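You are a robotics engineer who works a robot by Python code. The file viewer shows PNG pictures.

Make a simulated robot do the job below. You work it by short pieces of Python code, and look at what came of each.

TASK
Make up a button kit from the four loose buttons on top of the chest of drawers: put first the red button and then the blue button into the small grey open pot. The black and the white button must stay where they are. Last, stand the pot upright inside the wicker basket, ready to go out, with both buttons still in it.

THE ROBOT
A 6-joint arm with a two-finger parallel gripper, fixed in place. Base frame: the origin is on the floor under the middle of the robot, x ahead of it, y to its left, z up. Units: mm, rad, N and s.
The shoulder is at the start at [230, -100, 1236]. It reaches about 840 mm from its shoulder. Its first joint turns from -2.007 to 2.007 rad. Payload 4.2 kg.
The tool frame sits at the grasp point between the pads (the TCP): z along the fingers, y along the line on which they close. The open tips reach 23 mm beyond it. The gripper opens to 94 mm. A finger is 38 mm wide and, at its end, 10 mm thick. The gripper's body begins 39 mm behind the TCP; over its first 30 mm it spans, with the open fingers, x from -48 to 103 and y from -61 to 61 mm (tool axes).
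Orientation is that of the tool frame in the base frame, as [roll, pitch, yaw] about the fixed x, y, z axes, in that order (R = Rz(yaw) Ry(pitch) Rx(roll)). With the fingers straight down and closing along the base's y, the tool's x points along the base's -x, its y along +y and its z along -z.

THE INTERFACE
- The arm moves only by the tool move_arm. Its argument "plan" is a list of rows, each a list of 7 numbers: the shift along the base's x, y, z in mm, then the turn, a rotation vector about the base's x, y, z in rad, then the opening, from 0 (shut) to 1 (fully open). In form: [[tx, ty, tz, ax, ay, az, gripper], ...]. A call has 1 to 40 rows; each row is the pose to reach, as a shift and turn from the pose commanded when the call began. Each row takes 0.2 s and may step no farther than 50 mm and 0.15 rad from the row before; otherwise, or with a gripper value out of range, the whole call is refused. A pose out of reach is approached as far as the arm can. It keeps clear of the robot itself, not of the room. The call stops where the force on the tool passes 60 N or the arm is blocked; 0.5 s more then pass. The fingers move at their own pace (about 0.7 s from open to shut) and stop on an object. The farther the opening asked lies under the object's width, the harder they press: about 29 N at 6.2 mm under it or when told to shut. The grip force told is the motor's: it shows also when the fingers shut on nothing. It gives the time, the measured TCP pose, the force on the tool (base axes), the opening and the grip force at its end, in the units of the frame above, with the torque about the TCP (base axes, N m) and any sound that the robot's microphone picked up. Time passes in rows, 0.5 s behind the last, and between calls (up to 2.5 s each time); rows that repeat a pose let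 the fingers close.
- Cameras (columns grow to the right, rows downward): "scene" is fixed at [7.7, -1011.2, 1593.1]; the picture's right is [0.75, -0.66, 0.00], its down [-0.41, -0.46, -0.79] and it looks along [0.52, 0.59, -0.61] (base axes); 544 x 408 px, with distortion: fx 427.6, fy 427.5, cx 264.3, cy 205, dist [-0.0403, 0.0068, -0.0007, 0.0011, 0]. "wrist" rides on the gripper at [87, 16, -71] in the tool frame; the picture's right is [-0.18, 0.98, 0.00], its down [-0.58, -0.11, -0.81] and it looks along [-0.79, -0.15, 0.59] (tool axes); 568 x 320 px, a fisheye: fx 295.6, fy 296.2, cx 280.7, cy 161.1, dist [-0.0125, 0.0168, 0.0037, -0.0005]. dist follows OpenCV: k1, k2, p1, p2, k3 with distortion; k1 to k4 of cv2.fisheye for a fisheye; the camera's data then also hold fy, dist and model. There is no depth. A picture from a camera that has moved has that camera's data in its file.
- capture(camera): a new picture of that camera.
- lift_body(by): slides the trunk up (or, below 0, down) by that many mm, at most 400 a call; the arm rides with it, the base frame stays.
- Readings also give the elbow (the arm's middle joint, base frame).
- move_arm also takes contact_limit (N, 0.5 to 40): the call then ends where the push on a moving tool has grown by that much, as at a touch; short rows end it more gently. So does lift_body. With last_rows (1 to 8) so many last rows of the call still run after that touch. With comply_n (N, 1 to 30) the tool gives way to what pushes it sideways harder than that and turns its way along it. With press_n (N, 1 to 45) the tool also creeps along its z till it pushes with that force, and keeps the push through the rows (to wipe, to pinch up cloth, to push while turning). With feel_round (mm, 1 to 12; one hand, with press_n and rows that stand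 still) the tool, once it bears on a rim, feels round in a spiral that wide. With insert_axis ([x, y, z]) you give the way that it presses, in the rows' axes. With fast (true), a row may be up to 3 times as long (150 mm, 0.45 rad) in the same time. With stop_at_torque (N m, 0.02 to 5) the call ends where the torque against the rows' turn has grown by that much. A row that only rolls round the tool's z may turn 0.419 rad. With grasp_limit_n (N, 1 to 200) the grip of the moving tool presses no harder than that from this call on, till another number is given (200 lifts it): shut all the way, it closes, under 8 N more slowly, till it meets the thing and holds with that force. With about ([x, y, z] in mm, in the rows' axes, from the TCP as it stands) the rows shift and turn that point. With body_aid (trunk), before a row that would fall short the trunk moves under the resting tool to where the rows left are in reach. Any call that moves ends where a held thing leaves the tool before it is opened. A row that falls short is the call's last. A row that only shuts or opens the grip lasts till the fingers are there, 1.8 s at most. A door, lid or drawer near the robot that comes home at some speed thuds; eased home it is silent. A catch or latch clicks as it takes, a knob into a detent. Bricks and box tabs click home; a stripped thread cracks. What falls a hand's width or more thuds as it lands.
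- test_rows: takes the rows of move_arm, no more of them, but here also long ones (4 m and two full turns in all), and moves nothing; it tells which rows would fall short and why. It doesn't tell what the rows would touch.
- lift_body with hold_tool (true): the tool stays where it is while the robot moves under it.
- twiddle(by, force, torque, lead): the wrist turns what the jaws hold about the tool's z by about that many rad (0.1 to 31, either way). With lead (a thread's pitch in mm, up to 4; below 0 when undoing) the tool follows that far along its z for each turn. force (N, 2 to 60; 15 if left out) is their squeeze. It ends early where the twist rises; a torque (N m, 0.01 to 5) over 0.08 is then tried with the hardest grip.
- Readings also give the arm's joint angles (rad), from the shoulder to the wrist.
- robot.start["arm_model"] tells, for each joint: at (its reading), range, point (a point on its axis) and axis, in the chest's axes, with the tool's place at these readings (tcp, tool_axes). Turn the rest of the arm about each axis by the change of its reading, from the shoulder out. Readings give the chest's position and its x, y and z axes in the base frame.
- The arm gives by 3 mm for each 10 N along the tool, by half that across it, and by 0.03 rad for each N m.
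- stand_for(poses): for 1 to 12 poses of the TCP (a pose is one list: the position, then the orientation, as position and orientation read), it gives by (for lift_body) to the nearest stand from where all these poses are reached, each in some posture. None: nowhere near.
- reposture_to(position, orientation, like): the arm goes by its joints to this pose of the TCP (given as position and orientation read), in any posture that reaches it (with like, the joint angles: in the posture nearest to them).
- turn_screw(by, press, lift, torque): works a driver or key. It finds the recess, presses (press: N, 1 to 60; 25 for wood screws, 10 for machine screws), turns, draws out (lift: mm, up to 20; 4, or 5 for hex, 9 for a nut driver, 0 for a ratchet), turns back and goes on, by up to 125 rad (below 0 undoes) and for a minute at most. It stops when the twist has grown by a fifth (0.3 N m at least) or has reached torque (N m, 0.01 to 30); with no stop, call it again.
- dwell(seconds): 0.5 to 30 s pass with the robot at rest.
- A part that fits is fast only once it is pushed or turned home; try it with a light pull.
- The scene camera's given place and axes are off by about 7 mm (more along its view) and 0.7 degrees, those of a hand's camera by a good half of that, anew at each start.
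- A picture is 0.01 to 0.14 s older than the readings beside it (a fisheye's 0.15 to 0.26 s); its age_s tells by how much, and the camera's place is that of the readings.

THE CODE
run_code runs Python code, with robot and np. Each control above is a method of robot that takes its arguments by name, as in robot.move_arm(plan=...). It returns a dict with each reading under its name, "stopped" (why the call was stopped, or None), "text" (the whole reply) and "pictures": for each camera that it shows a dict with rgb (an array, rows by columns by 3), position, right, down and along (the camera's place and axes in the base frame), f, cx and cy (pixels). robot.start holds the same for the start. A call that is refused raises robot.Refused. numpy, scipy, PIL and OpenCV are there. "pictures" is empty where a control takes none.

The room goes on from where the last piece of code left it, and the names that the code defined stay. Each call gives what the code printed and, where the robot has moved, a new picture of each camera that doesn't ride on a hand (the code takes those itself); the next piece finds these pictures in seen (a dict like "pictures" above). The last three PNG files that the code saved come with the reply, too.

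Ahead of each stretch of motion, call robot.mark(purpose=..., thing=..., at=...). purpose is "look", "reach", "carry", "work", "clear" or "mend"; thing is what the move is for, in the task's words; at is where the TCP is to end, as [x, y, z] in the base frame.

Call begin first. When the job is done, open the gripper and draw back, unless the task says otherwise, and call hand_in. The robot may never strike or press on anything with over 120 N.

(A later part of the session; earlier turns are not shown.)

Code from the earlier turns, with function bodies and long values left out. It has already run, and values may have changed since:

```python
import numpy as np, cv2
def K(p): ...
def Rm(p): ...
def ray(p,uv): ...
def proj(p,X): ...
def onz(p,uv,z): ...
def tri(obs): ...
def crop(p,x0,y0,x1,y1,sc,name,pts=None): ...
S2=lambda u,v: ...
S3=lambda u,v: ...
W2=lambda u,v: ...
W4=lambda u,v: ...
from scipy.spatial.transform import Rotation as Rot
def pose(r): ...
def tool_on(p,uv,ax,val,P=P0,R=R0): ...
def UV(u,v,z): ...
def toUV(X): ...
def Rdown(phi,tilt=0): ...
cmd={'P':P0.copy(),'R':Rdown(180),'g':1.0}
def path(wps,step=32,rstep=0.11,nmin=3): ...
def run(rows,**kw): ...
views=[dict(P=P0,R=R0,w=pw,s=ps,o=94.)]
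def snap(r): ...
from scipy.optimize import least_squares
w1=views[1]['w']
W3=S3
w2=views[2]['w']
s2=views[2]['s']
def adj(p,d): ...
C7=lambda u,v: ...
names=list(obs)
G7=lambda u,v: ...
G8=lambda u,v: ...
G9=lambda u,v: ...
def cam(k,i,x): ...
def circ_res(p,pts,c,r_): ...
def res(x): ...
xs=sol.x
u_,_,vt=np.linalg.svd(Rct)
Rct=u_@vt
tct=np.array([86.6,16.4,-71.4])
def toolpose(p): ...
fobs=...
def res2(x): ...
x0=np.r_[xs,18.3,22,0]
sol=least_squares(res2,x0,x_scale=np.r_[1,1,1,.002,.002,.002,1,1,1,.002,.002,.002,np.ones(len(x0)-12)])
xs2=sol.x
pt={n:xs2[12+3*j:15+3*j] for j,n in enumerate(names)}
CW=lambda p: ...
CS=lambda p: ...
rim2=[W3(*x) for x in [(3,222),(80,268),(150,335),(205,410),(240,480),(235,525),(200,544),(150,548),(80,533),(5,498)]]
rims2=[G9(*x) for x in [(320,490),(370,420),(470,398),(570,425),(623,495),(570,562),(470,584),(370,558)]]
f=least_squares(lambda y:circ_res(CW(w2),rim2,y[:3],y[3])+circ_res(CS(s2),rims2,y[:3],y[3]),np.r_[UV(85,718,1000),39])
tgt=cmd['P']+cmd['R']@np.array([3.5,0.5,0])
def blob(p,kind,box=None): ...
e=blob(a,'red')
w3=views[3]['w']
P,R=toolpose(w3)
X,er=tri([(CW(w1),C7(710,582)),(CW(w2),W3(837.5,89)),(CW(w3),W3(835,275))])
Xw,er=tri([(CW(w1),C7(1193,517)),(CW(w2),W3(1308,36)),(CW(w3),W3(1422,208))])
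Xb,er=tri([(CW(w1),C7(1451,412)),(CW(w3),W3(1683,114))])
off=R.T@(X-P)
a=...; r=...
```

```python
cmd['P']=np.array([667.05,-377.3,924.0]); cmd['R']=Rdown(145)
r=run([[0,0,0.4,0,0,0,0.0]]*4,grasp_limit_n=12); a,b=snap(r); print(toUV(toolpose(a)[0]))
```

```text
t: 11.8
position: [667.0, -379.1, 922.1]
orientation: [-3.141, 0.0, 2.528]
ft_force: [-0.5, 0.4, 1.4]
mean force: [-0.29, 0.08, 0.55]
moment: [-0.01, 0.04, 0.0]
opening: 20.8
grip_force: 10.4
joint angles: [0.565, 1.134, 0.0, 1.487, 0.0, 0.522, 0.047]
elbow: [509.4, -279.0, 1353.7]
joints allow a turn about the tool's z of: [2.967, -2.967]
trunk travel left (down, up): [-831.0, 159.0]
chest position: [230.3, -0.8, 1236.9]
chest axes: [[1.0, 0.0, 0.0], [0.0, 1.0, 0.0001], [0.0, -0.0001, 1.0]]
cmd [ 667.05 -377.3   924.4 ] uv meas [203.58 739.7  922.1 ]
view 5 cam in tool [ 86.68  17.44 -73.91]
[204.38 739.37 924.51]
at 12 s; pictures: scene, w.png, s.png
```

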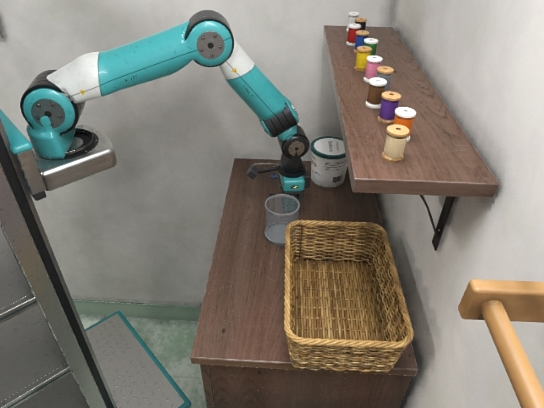

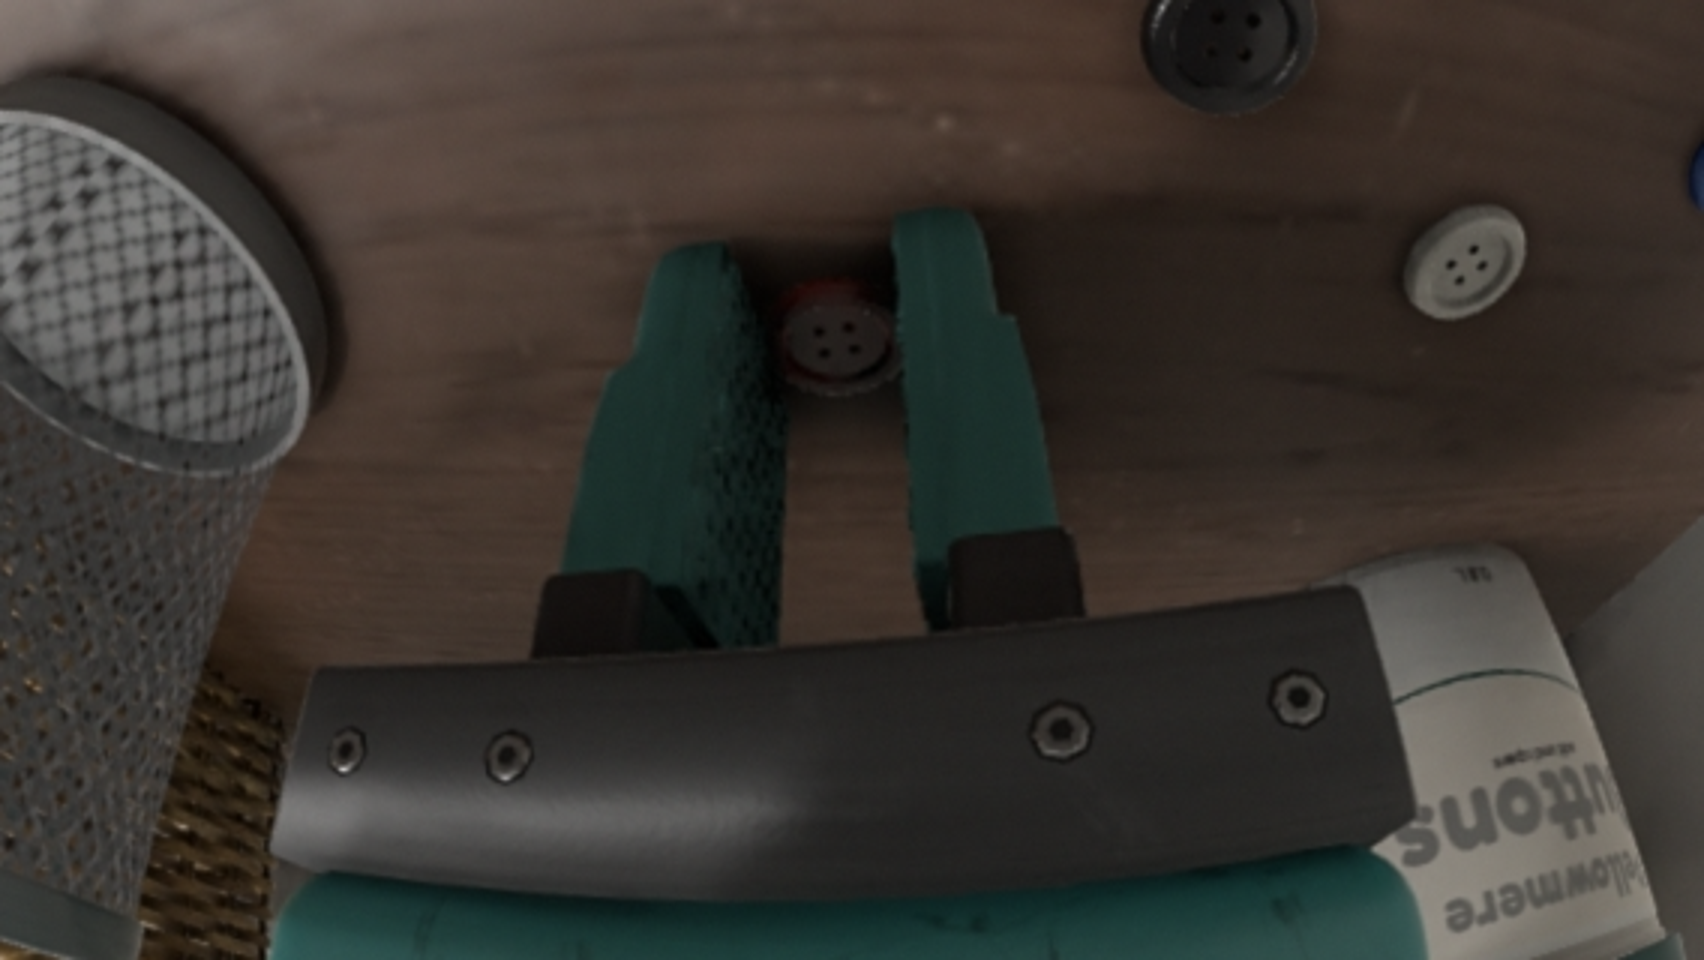

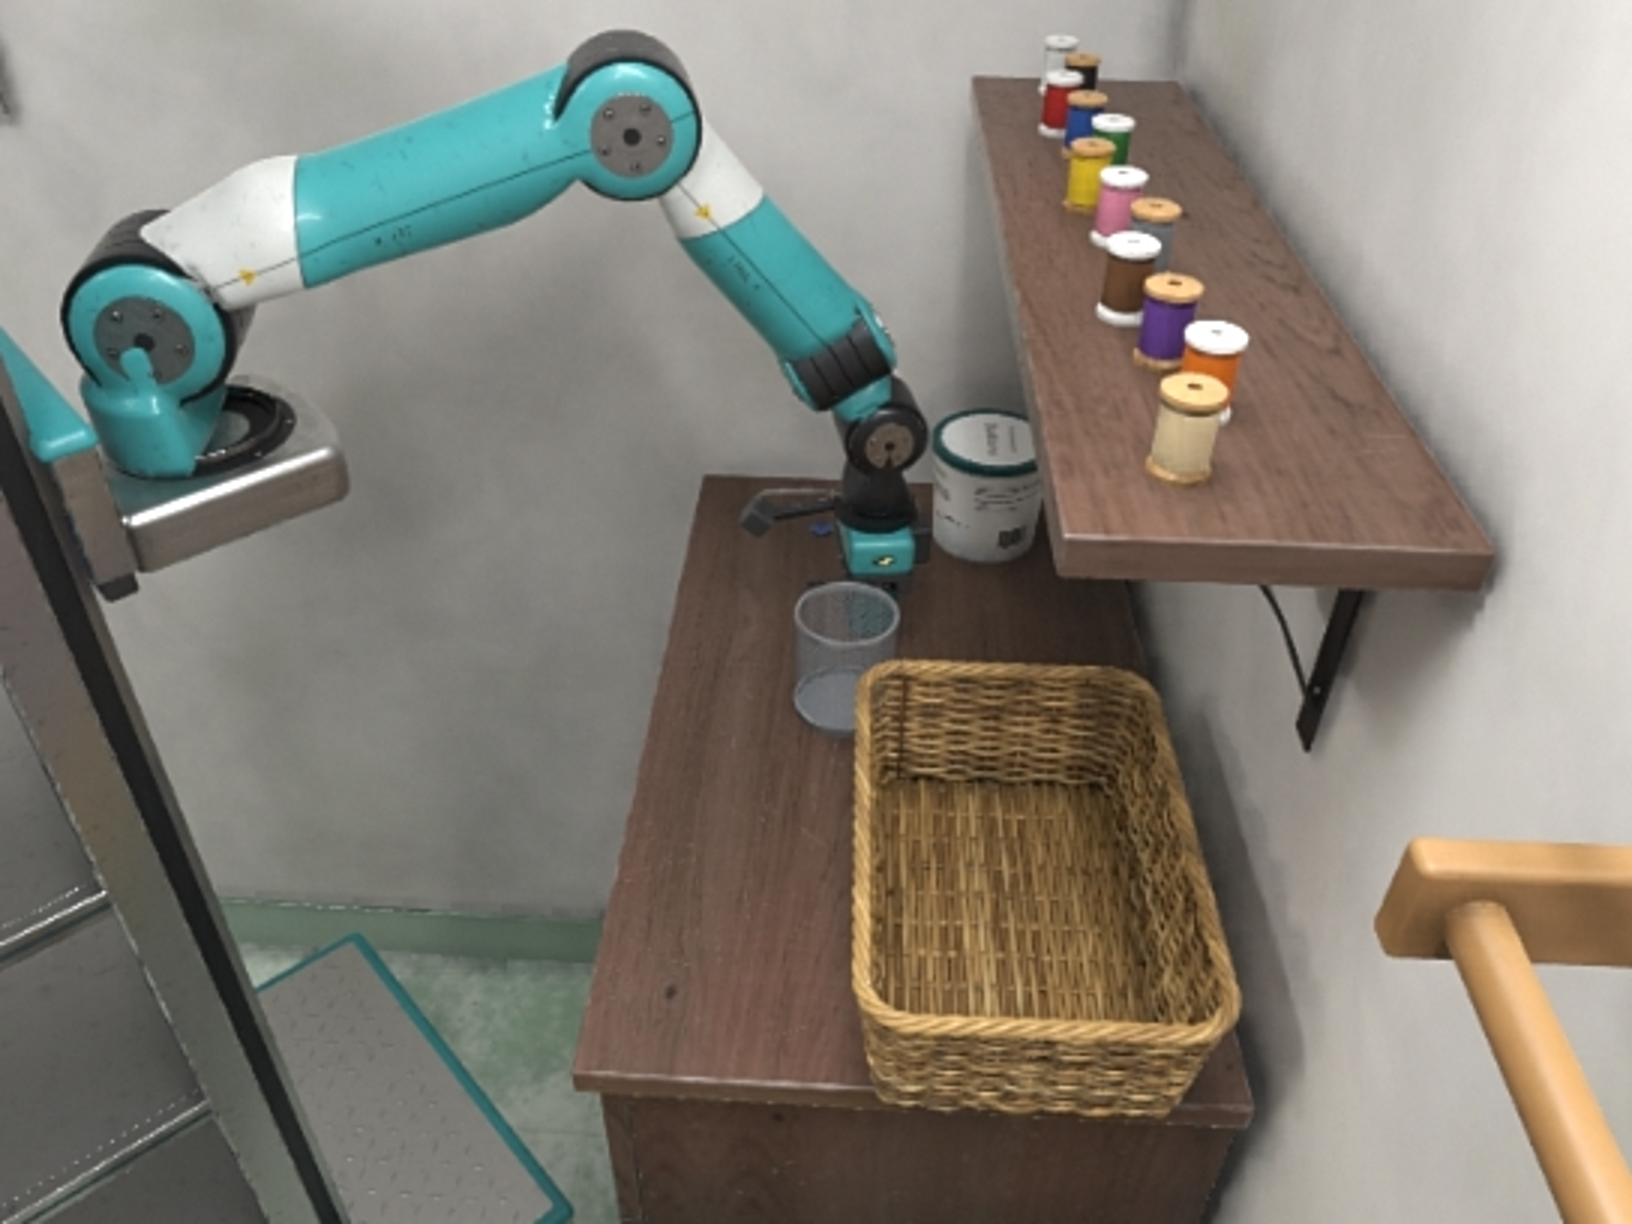

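```python
robot.mark(purpose='carry',thing='red button',at=UV(88,719.5,972).tolist())
rows=path([(UV(204,738,965),Rdown(145),0),(UV(194,736,1020),Rdown(144),0),(UV(155,730,1048),Rdown(142),0),(UV(88,719.5,1038),Rdown(138),0)],step=26)
r=run(rows); a,b=snap(r); print(toUV(toolpose(a)[0]))
```

```text
t: 14.6
position: [571.6, -446.6, 1036.3]
orientation: [3.14, -0.004, 2.406]
ft_force: [0.0, 0.1, -0.1]
moment: [0.04, 0.0, -0.02]
opening: 20.8
grip_force: 10.4
joint angles: [0.792, 0.82, 0.0, 1.717, 0.0, 0.607, -0.058]
elbow: [426.8, -296.8, 1450.5]
joints allow a turn about the tool's z of: [2.967, -2.793]
trunk travel left (down, up): [-831.0, 159.0]
chest position: [230.3, -0.8, 1236.9]
chest axes: [[1.0, 0.0001, -0.0001], [-0.0001, 1.0, 0.0001], [0.0001, -0.0001, 1.0]]
cmd [ 570.99 -446.54 1038.  ] uv meas [  88.39  719.98 1036.3 ]
view 6 cam in tool [ 88.53  16.69 -72.32]
[  88.56  718.16 1037.37]
at 15 s; pictures: scene, w.png, s.png
```

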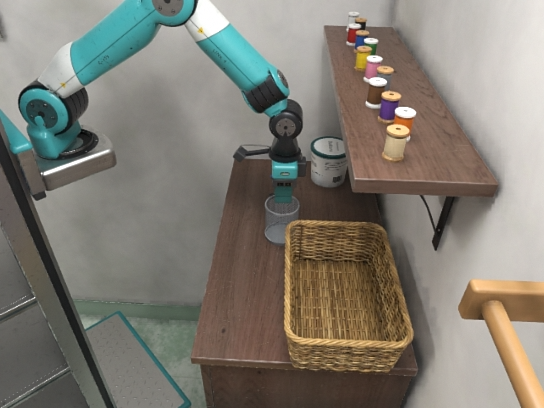

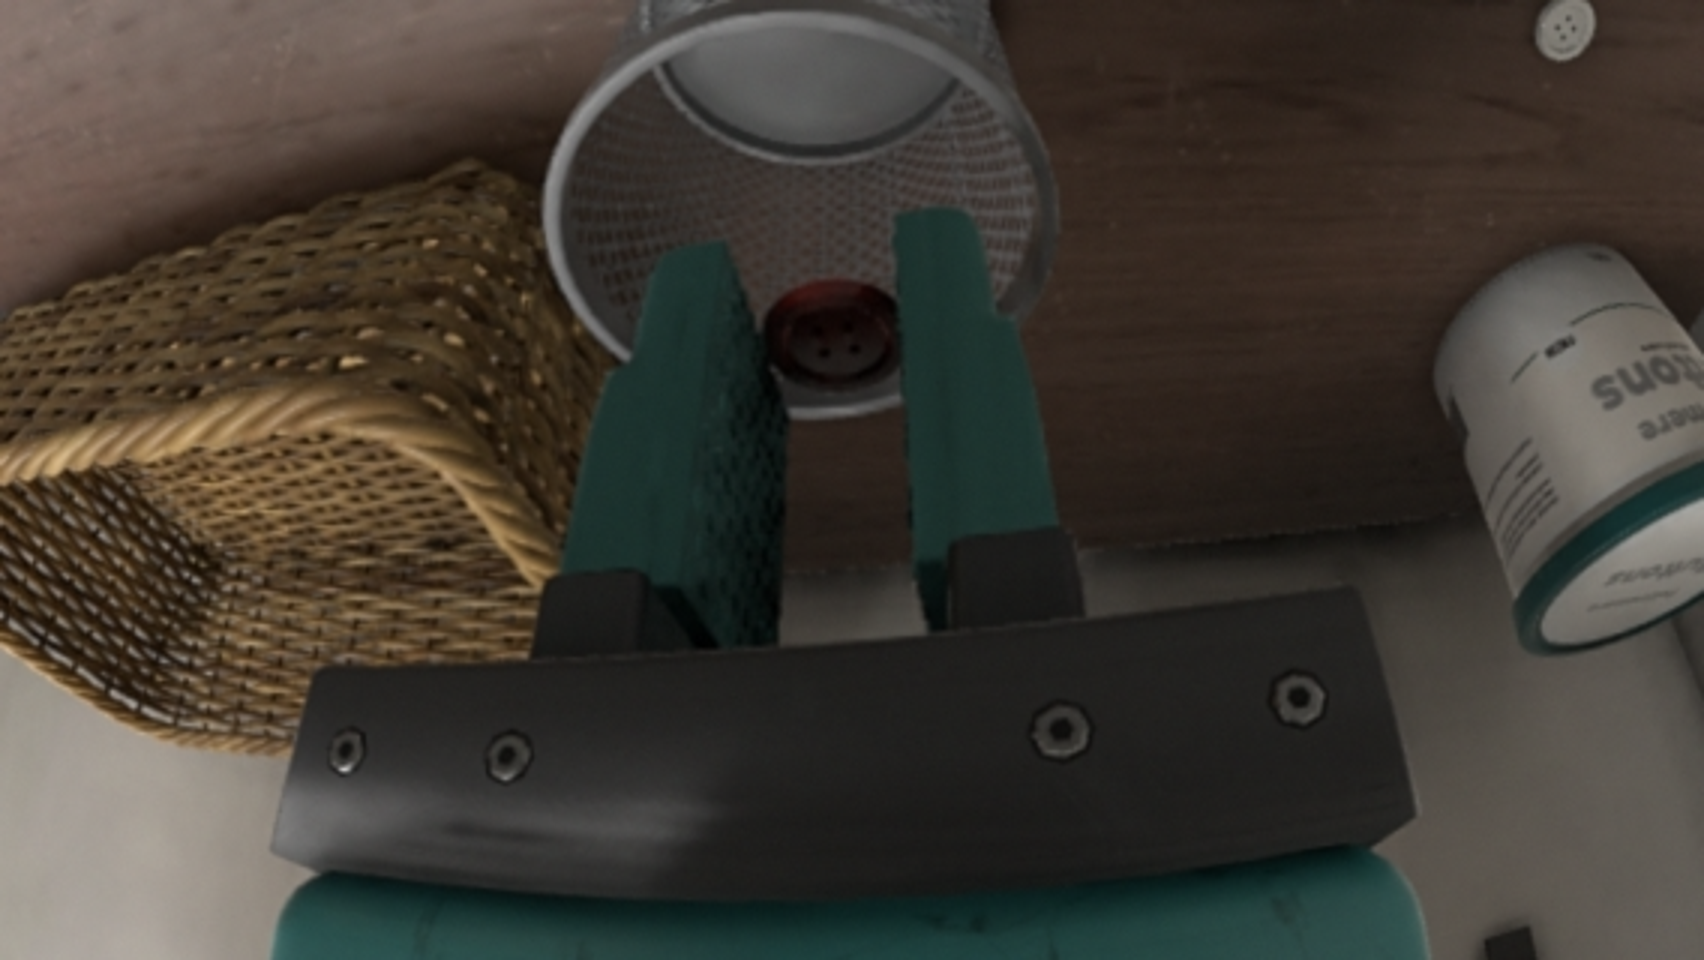

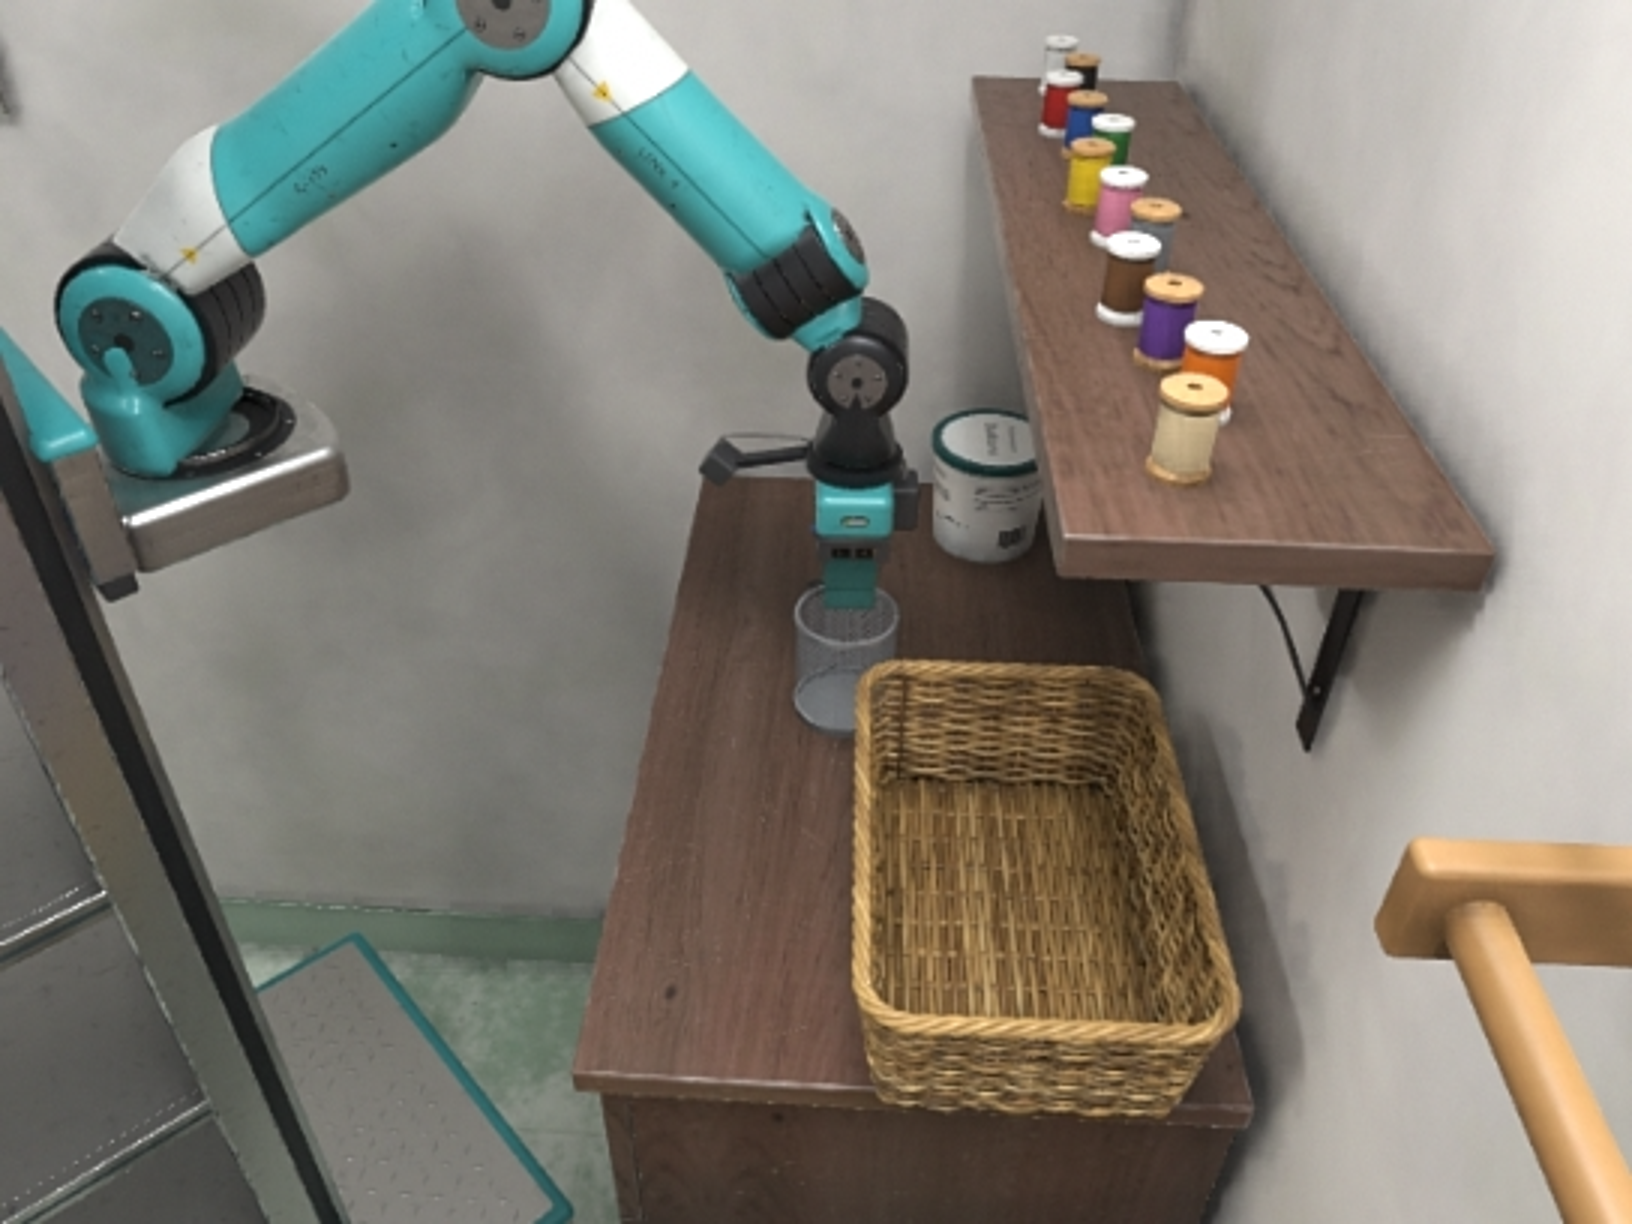

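```python
w6=views[6]['w']
rim6=[W3(*x) for x in [(625,355),(575,298),(552,215),(575,135),(640,66),(720,28),(800,17),(880,32),(960,72),(1020,135),(1045,215),(1028,290),(880,403),(820,411)]]
f=least_squares(lambda y:circ_res(CW(w6),rim6,y[:3],y[3])+circ_res(CW(w2),rim2,y[:3],y[3])+circ_res(CS(s2),rims2,y[:3],y[3]),np.r_[UV(85,718,1000),39]); print(toUV(f.x[:3]),f.x[3],f.fun)
pot=f.x.copy()
for z in (995,997,999):
    g=least_squares(lambda y:circ_res(CW(w6),rim6,np.r_[y[:2],z],y[2]),np.r_[UV(85,718,1000)[:2],39]); print(z,toUV(np.r_[g.x[:2],z]),g.x[2],g.cost)
for uv in [(543,215),(561,215),(1058,215),(1036,215)]: print(np.linalg.norm(onz(CW(w6),W3(*uv),pot[2])-pot[:3]))
P,R=toolpose(w6)
for uv in [(606,375),(1015,316),(1072,535),(545,585),(970,212),(660,256)]: print(tool_on(CW(w6),W3(*uv),0,19,P,R))
```

```text
[ 82.07 721.38 993.44] 40.80964922391779 [-0.62 -0.35  0.16  0.11  0.39  1.16  1.56  0.37 -0.58 -1.22 -2.13 -3.19
 -1.92 -1.97 -1.27  0.39 -0.1  -0.65  2.65  3.89  1.6   0.51  0.16 -0.15
  0.72  2.73  2.52  1.7  -0.9  -4.03 -3.02 -2.44]
995 [ 81.91 719.13 995.  ] 39.589388741205155 1.2704635499684802
997 [ 82.26 717.59 997.  ] 38.882042608255176 1.2704635499647863
999 [ 82.6  716.05 999.  ] 38.174697491567656 1.2704635499770762
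42.40111121471328
39.37416306444349
41.87360907009972
38.34194591337181
[ 19.   -23.02  -0.84]
[19.   23.19 -0.36]
[ 19.    24.84 -28.25]
[ 19.   -24.86 -28.26]
[19.   20.31 19.02]
[ 19.   -19.47  19.72]
at 15 s; pictures: none, as the robot has not moved
```

```python
wn=robot.capture(camera='wrist')['pictures']['wrist']; sn=robot.capture(camera='scene')['pictures']['scene']
print(wn['position'],w6['position'])
print('white',toUV(onz(CW(w6),W3(1566,28),904.5)))
th=np.linspace(0,2*np.pi,60); circ=lambda c,r_:np.array(c)+np.c_[r_*np.cos(th),r_*np.sin(th),0*th]
c=UV(82.3,717.6,997)
crop(wn,150,0,400,160,6,'w2.png',np.r_[proj(CW(wn),circ(c,38.9)),proj(CW(wn),circ(c-[0,0,89],38.9))])
crop(sn,230,150,350,260,9,'s2.png',np.r_[proj(CS(sn),circ(c,38.9)),proj(CS(sn),np.array([[19,-20,23],[-19,-20,23]])@R.T+P)])
crop(w2,0,0,250,200,5,'w3.png',np.r_[proj(CW(w2),circ(c,38.9)),proj(CW(w2),circ(c-[0,0,89],38.9))])
```

```text
[ 517.3 -375.1 1109. ] [ 517.3 -375.1 1109. ]
white [293.06 718.02 904.5 ]
at 15 s; pictures: w2.png, s2.png, w3.png
```

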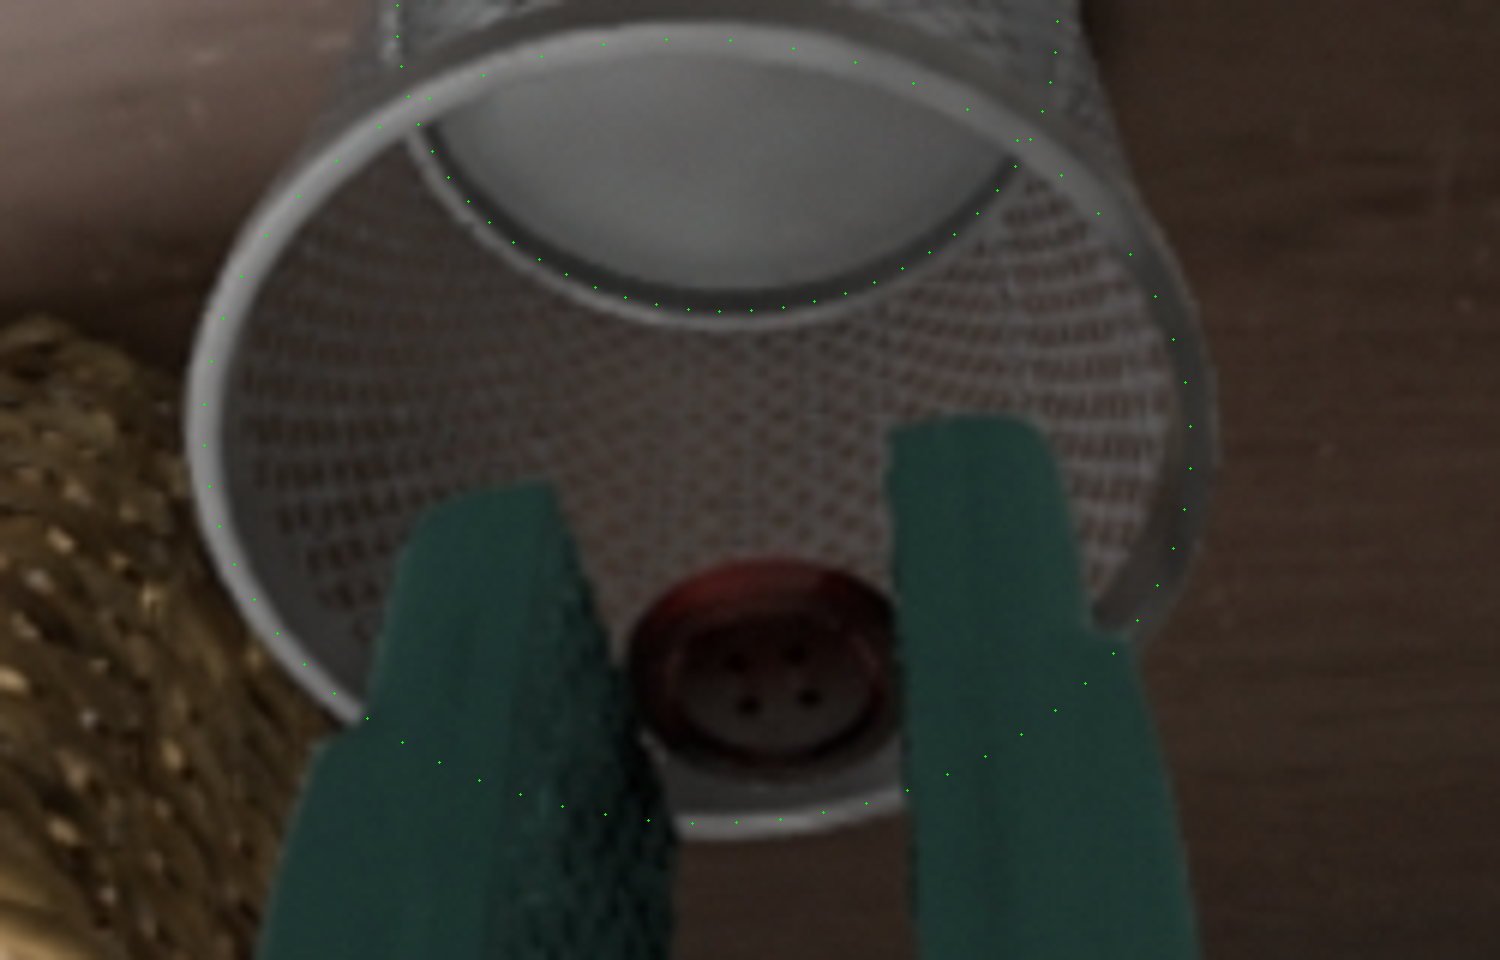

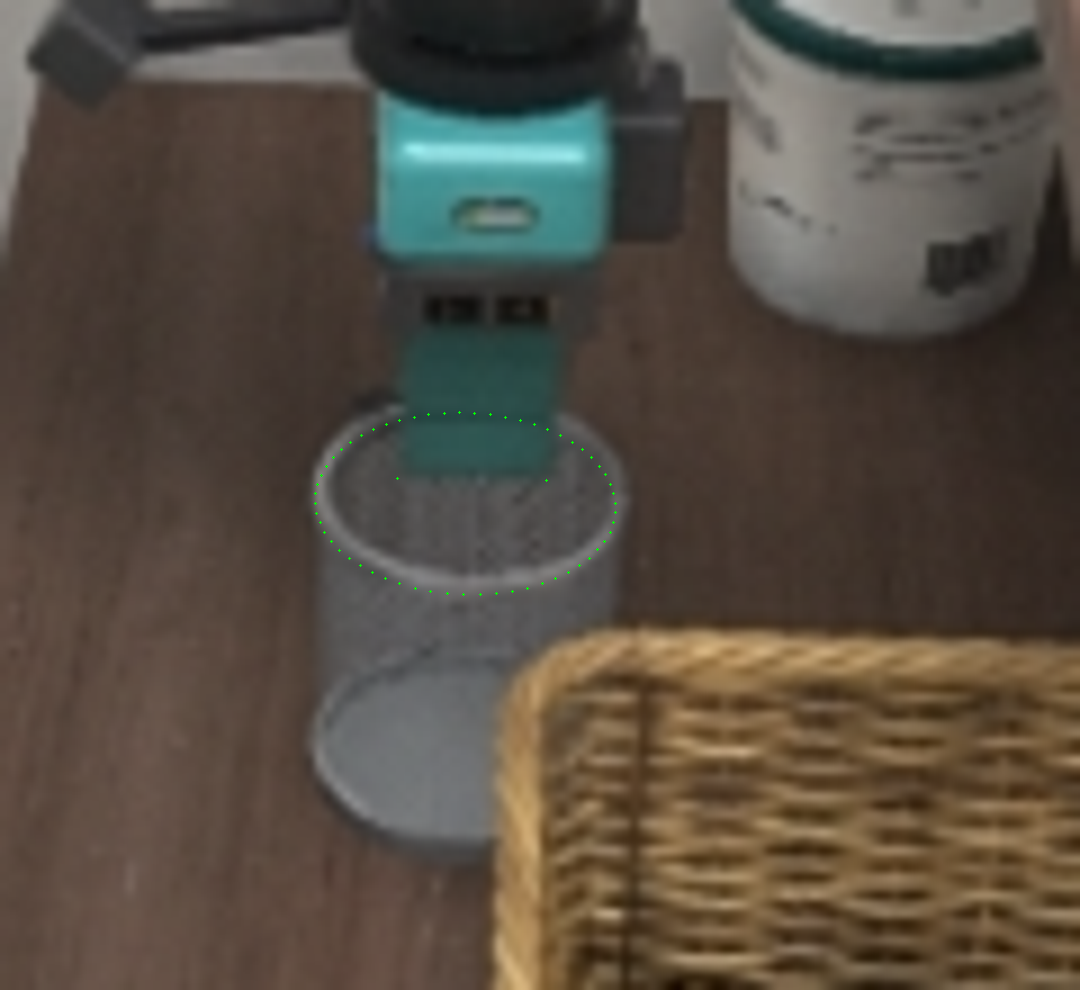

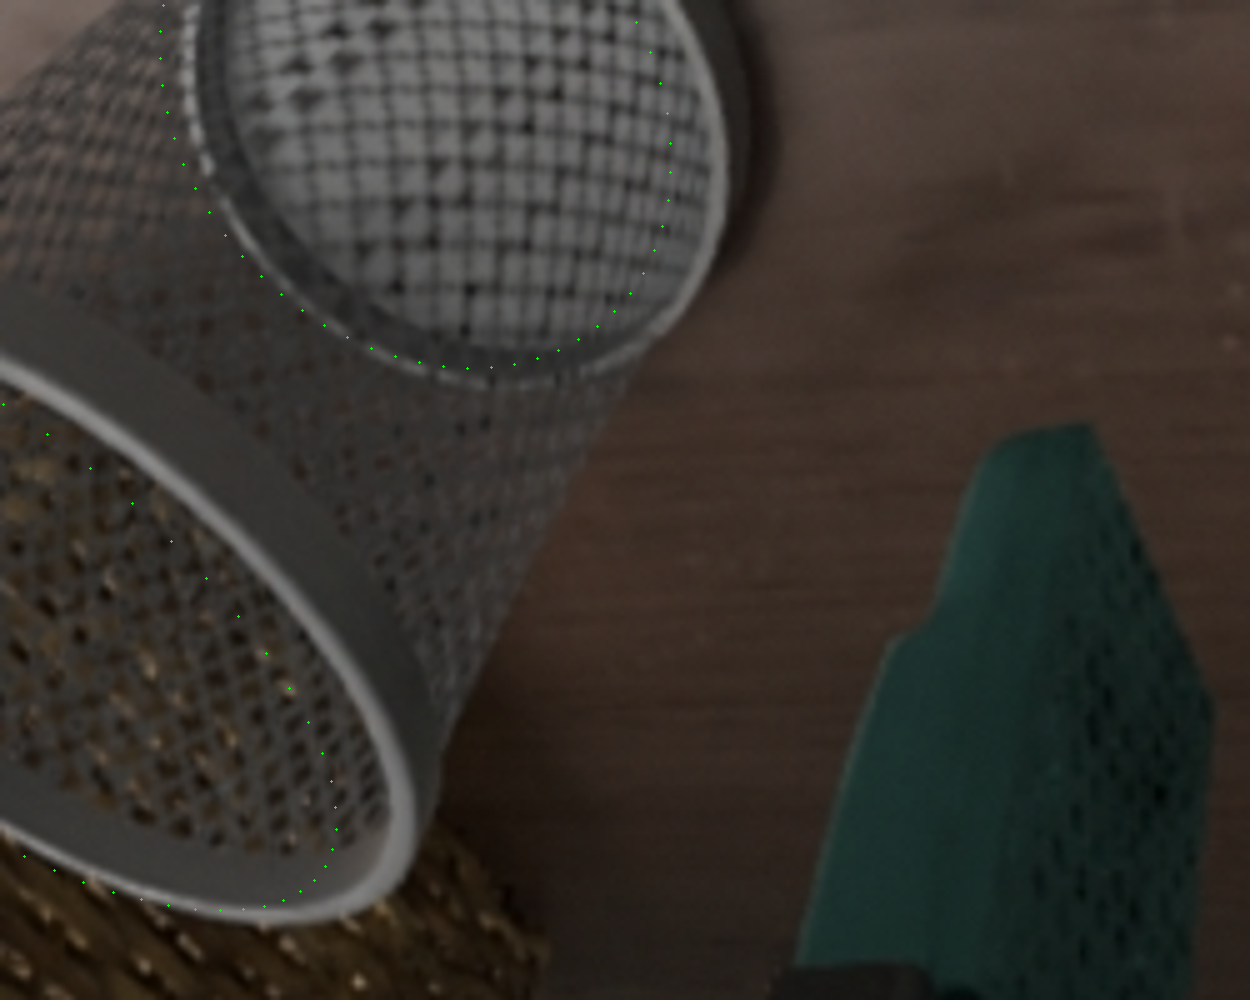

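```python
rows=path([(UV(82.5,720,1022),Rdown(138),0),(UV(82,720,1000),Rdown(138),0),(UV(82,720,969),Rdown(138),0)],step=14)
r=run(rows); a,b=snap(r); print(toUV(toolpose(a)[0]))
```

```text
t: 16.5
position: [567.5, -451.8, 967.1]
orientation: [-3.141, -0.004, 2.406]
ft_force: [-1.0, 0.2, 0.0]
moment: [0.03, 0.01, -0.01]
opening: 20.8
grip_force: 11.0
joint angles: [0.805, 0.979, 0.0, 1.676, 0.0, 0.49, -0.07]
elbow: [445.5, -327.1, 1401.6]
joints allow a turn about the tool's z of: [2.967, -2.793]
trunk travel left (down, up): [-831.0, 159.0]
chest position: [230.3, -0.9, 1236.9]
chest axes: [[1.0, 0.0, -0.0001], [0.0, 1.0, 0.0002], [0.0001, -0.0002, 1.0]]
cmd [ 567.1  -451.13  969.  ] uv meas [ 81.81 720.75 967.1 ]
view 7 cam in tool [ 86.63  17.57 -71.76]
[ 83.15 720.76 967.56]
at 17 s; pictures: scene, w.png, s.png
```

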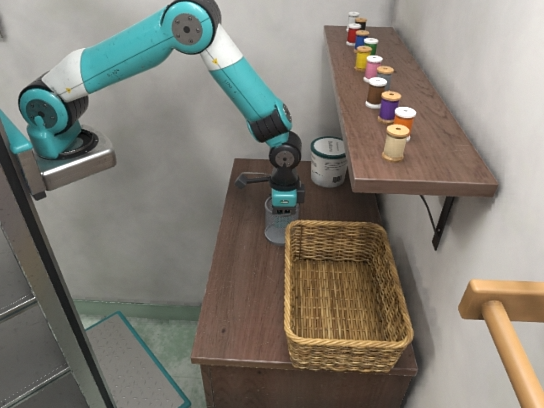

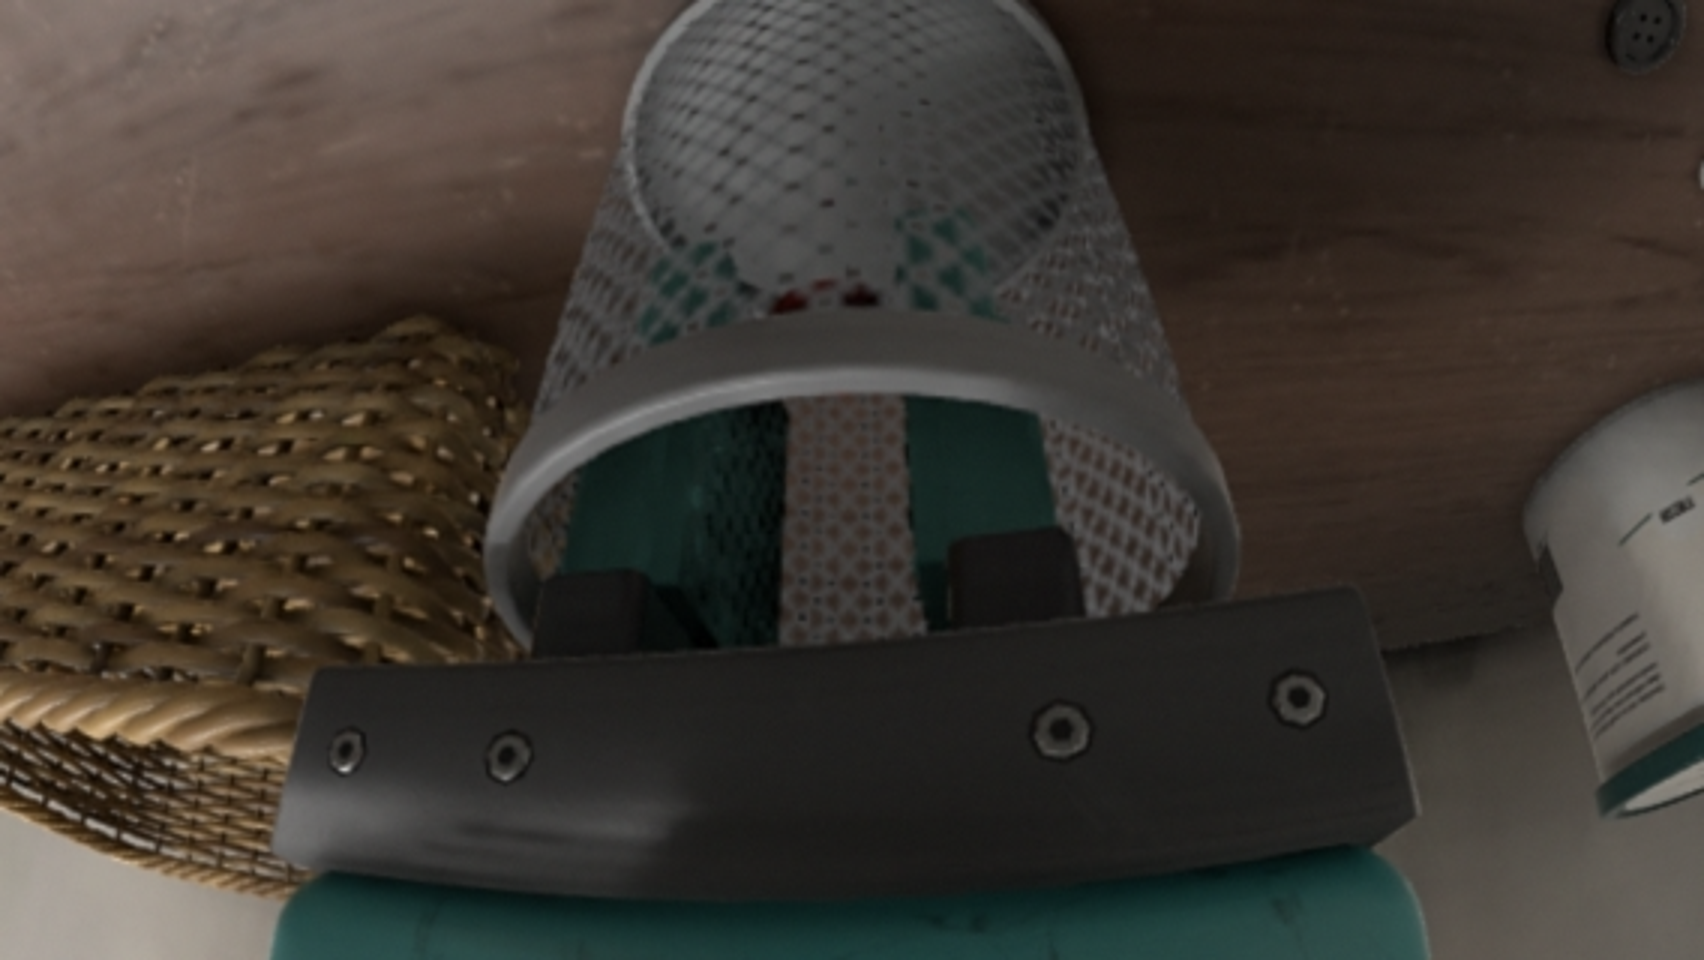

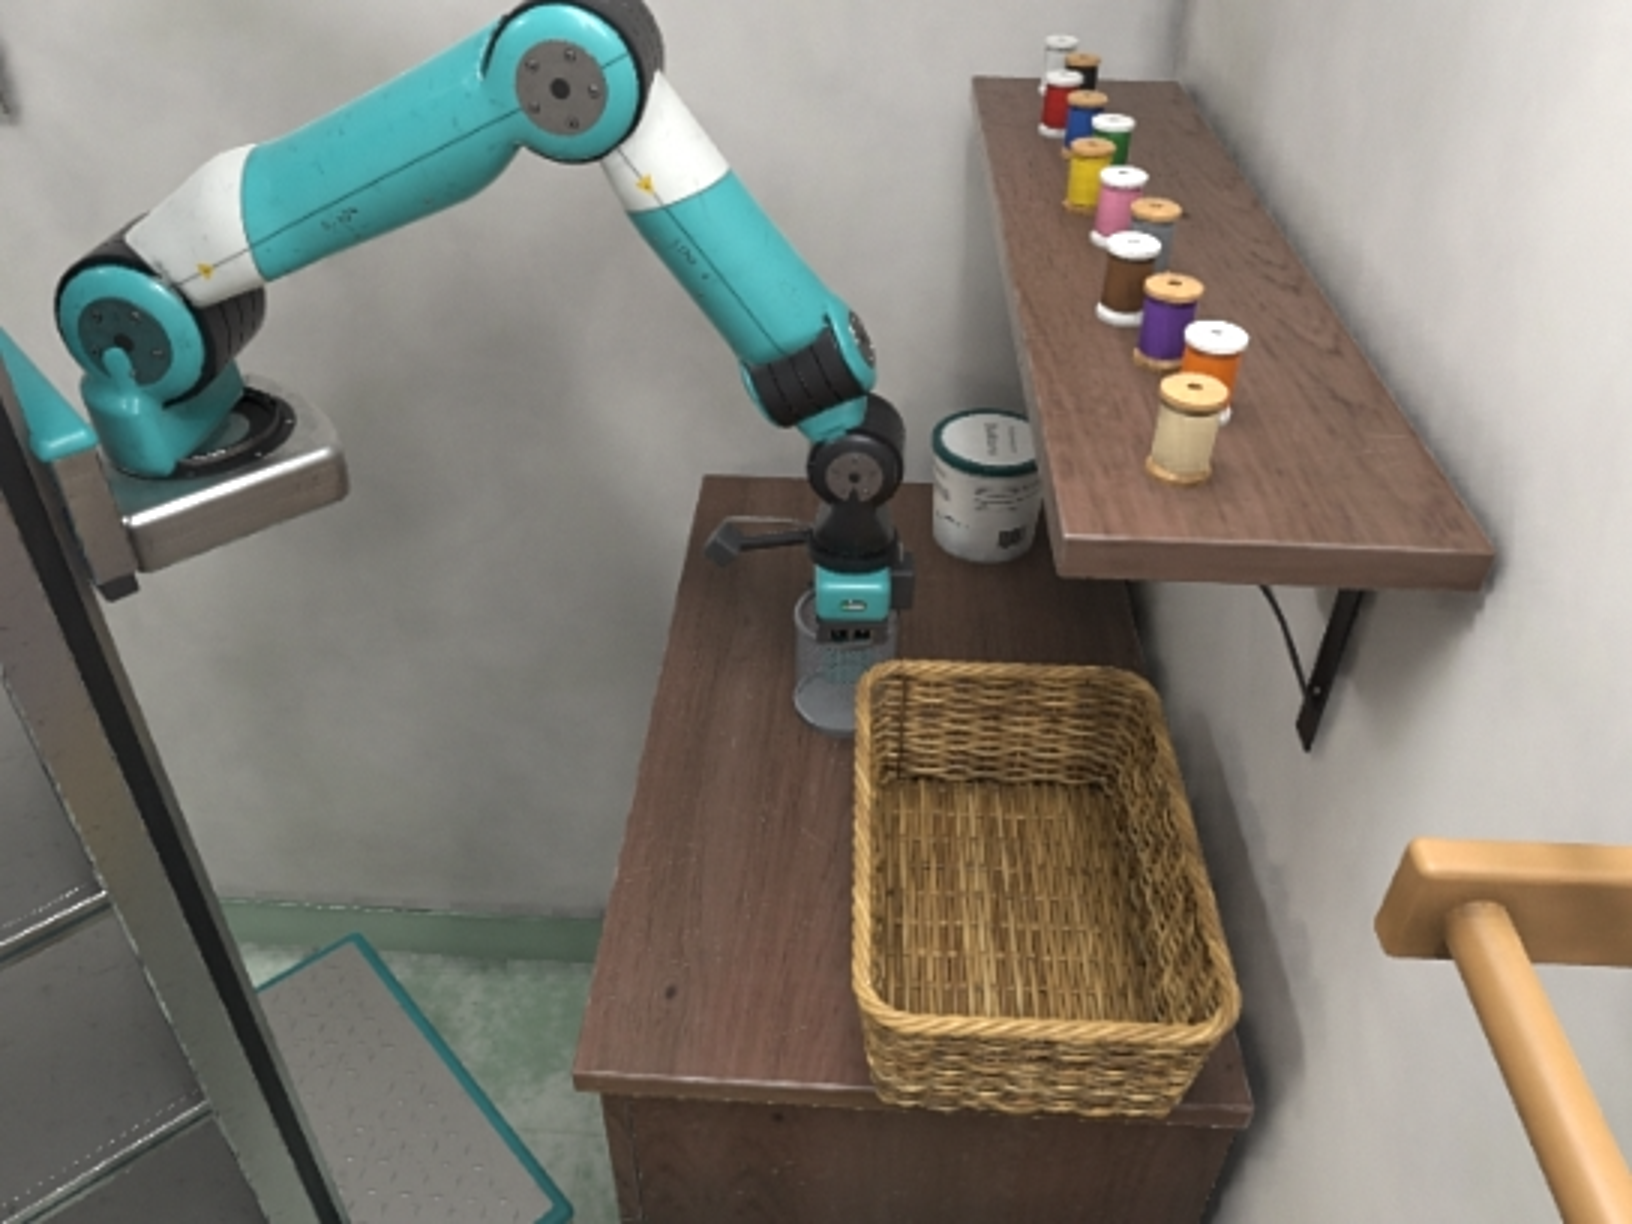

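```python
w7=views[7]['w']; P,R=toolpose(w7)
rim7=[W3(*x) for x in [(525,630),(498,560),(530,495),(600,438),(700,398),(820,379),(940,384),(1060,412),(1160,465),(1215,525),(1228,575)]]
g=least_squares(lambda y:circ_res(CW(w7),rim7,y,39.2),UV(85,718,996)); off=R.T@(g.x-P); print(toUV(g.x),off,g.cost)
if np.hypot(*off[:2])<4.5:
    robot.mark(purpose='clear',thing='red button',at=UV(82,720,1045).tolist())
    r=run([[0,0,0,0,0,0,0.28]]); a,b=snap(r)
```

```text
[ 86.17 721.34 992.89] [ -0.67   3.01 -25.34] 9.064012067461675
t: 17.6
position: [567.4, -452.0, 966.9]
orientation: [-3.141, -0.004, 2.406]
ft_force: [0.1, -0.5, -0.1]
mean force: [-0.1, 0.03, 0.07]
moment: [-0.02, 0.02, -0.03]
opening: 25.9
grip_force: 0.2
joint angles: [0.805, 0.977, 0.0, 1.679, 0.0, 0.489, -0.072]
elbow: [447.6, -323.5, 1402.0]
joints allow a turn about the tool's z of: [2.967, -2.793]
trunk travel left (down, up): [-831.0, 159.0]
chest position: [230.3, -0.9, 1236.9]
chest axes: [[1.0, 0.0, 0.0], [0.0, 1.0, 0.0001], [0.0, -0.0001, 1.0]]
cmd [ 567.1  -451.13  969.  ] uv meas [ 81.6  720.82 966.9 ]
view 8 cam in tool [ 88.08  18.42 -71.46]
at 18 s; pictures: scene, w.png, s.png
```

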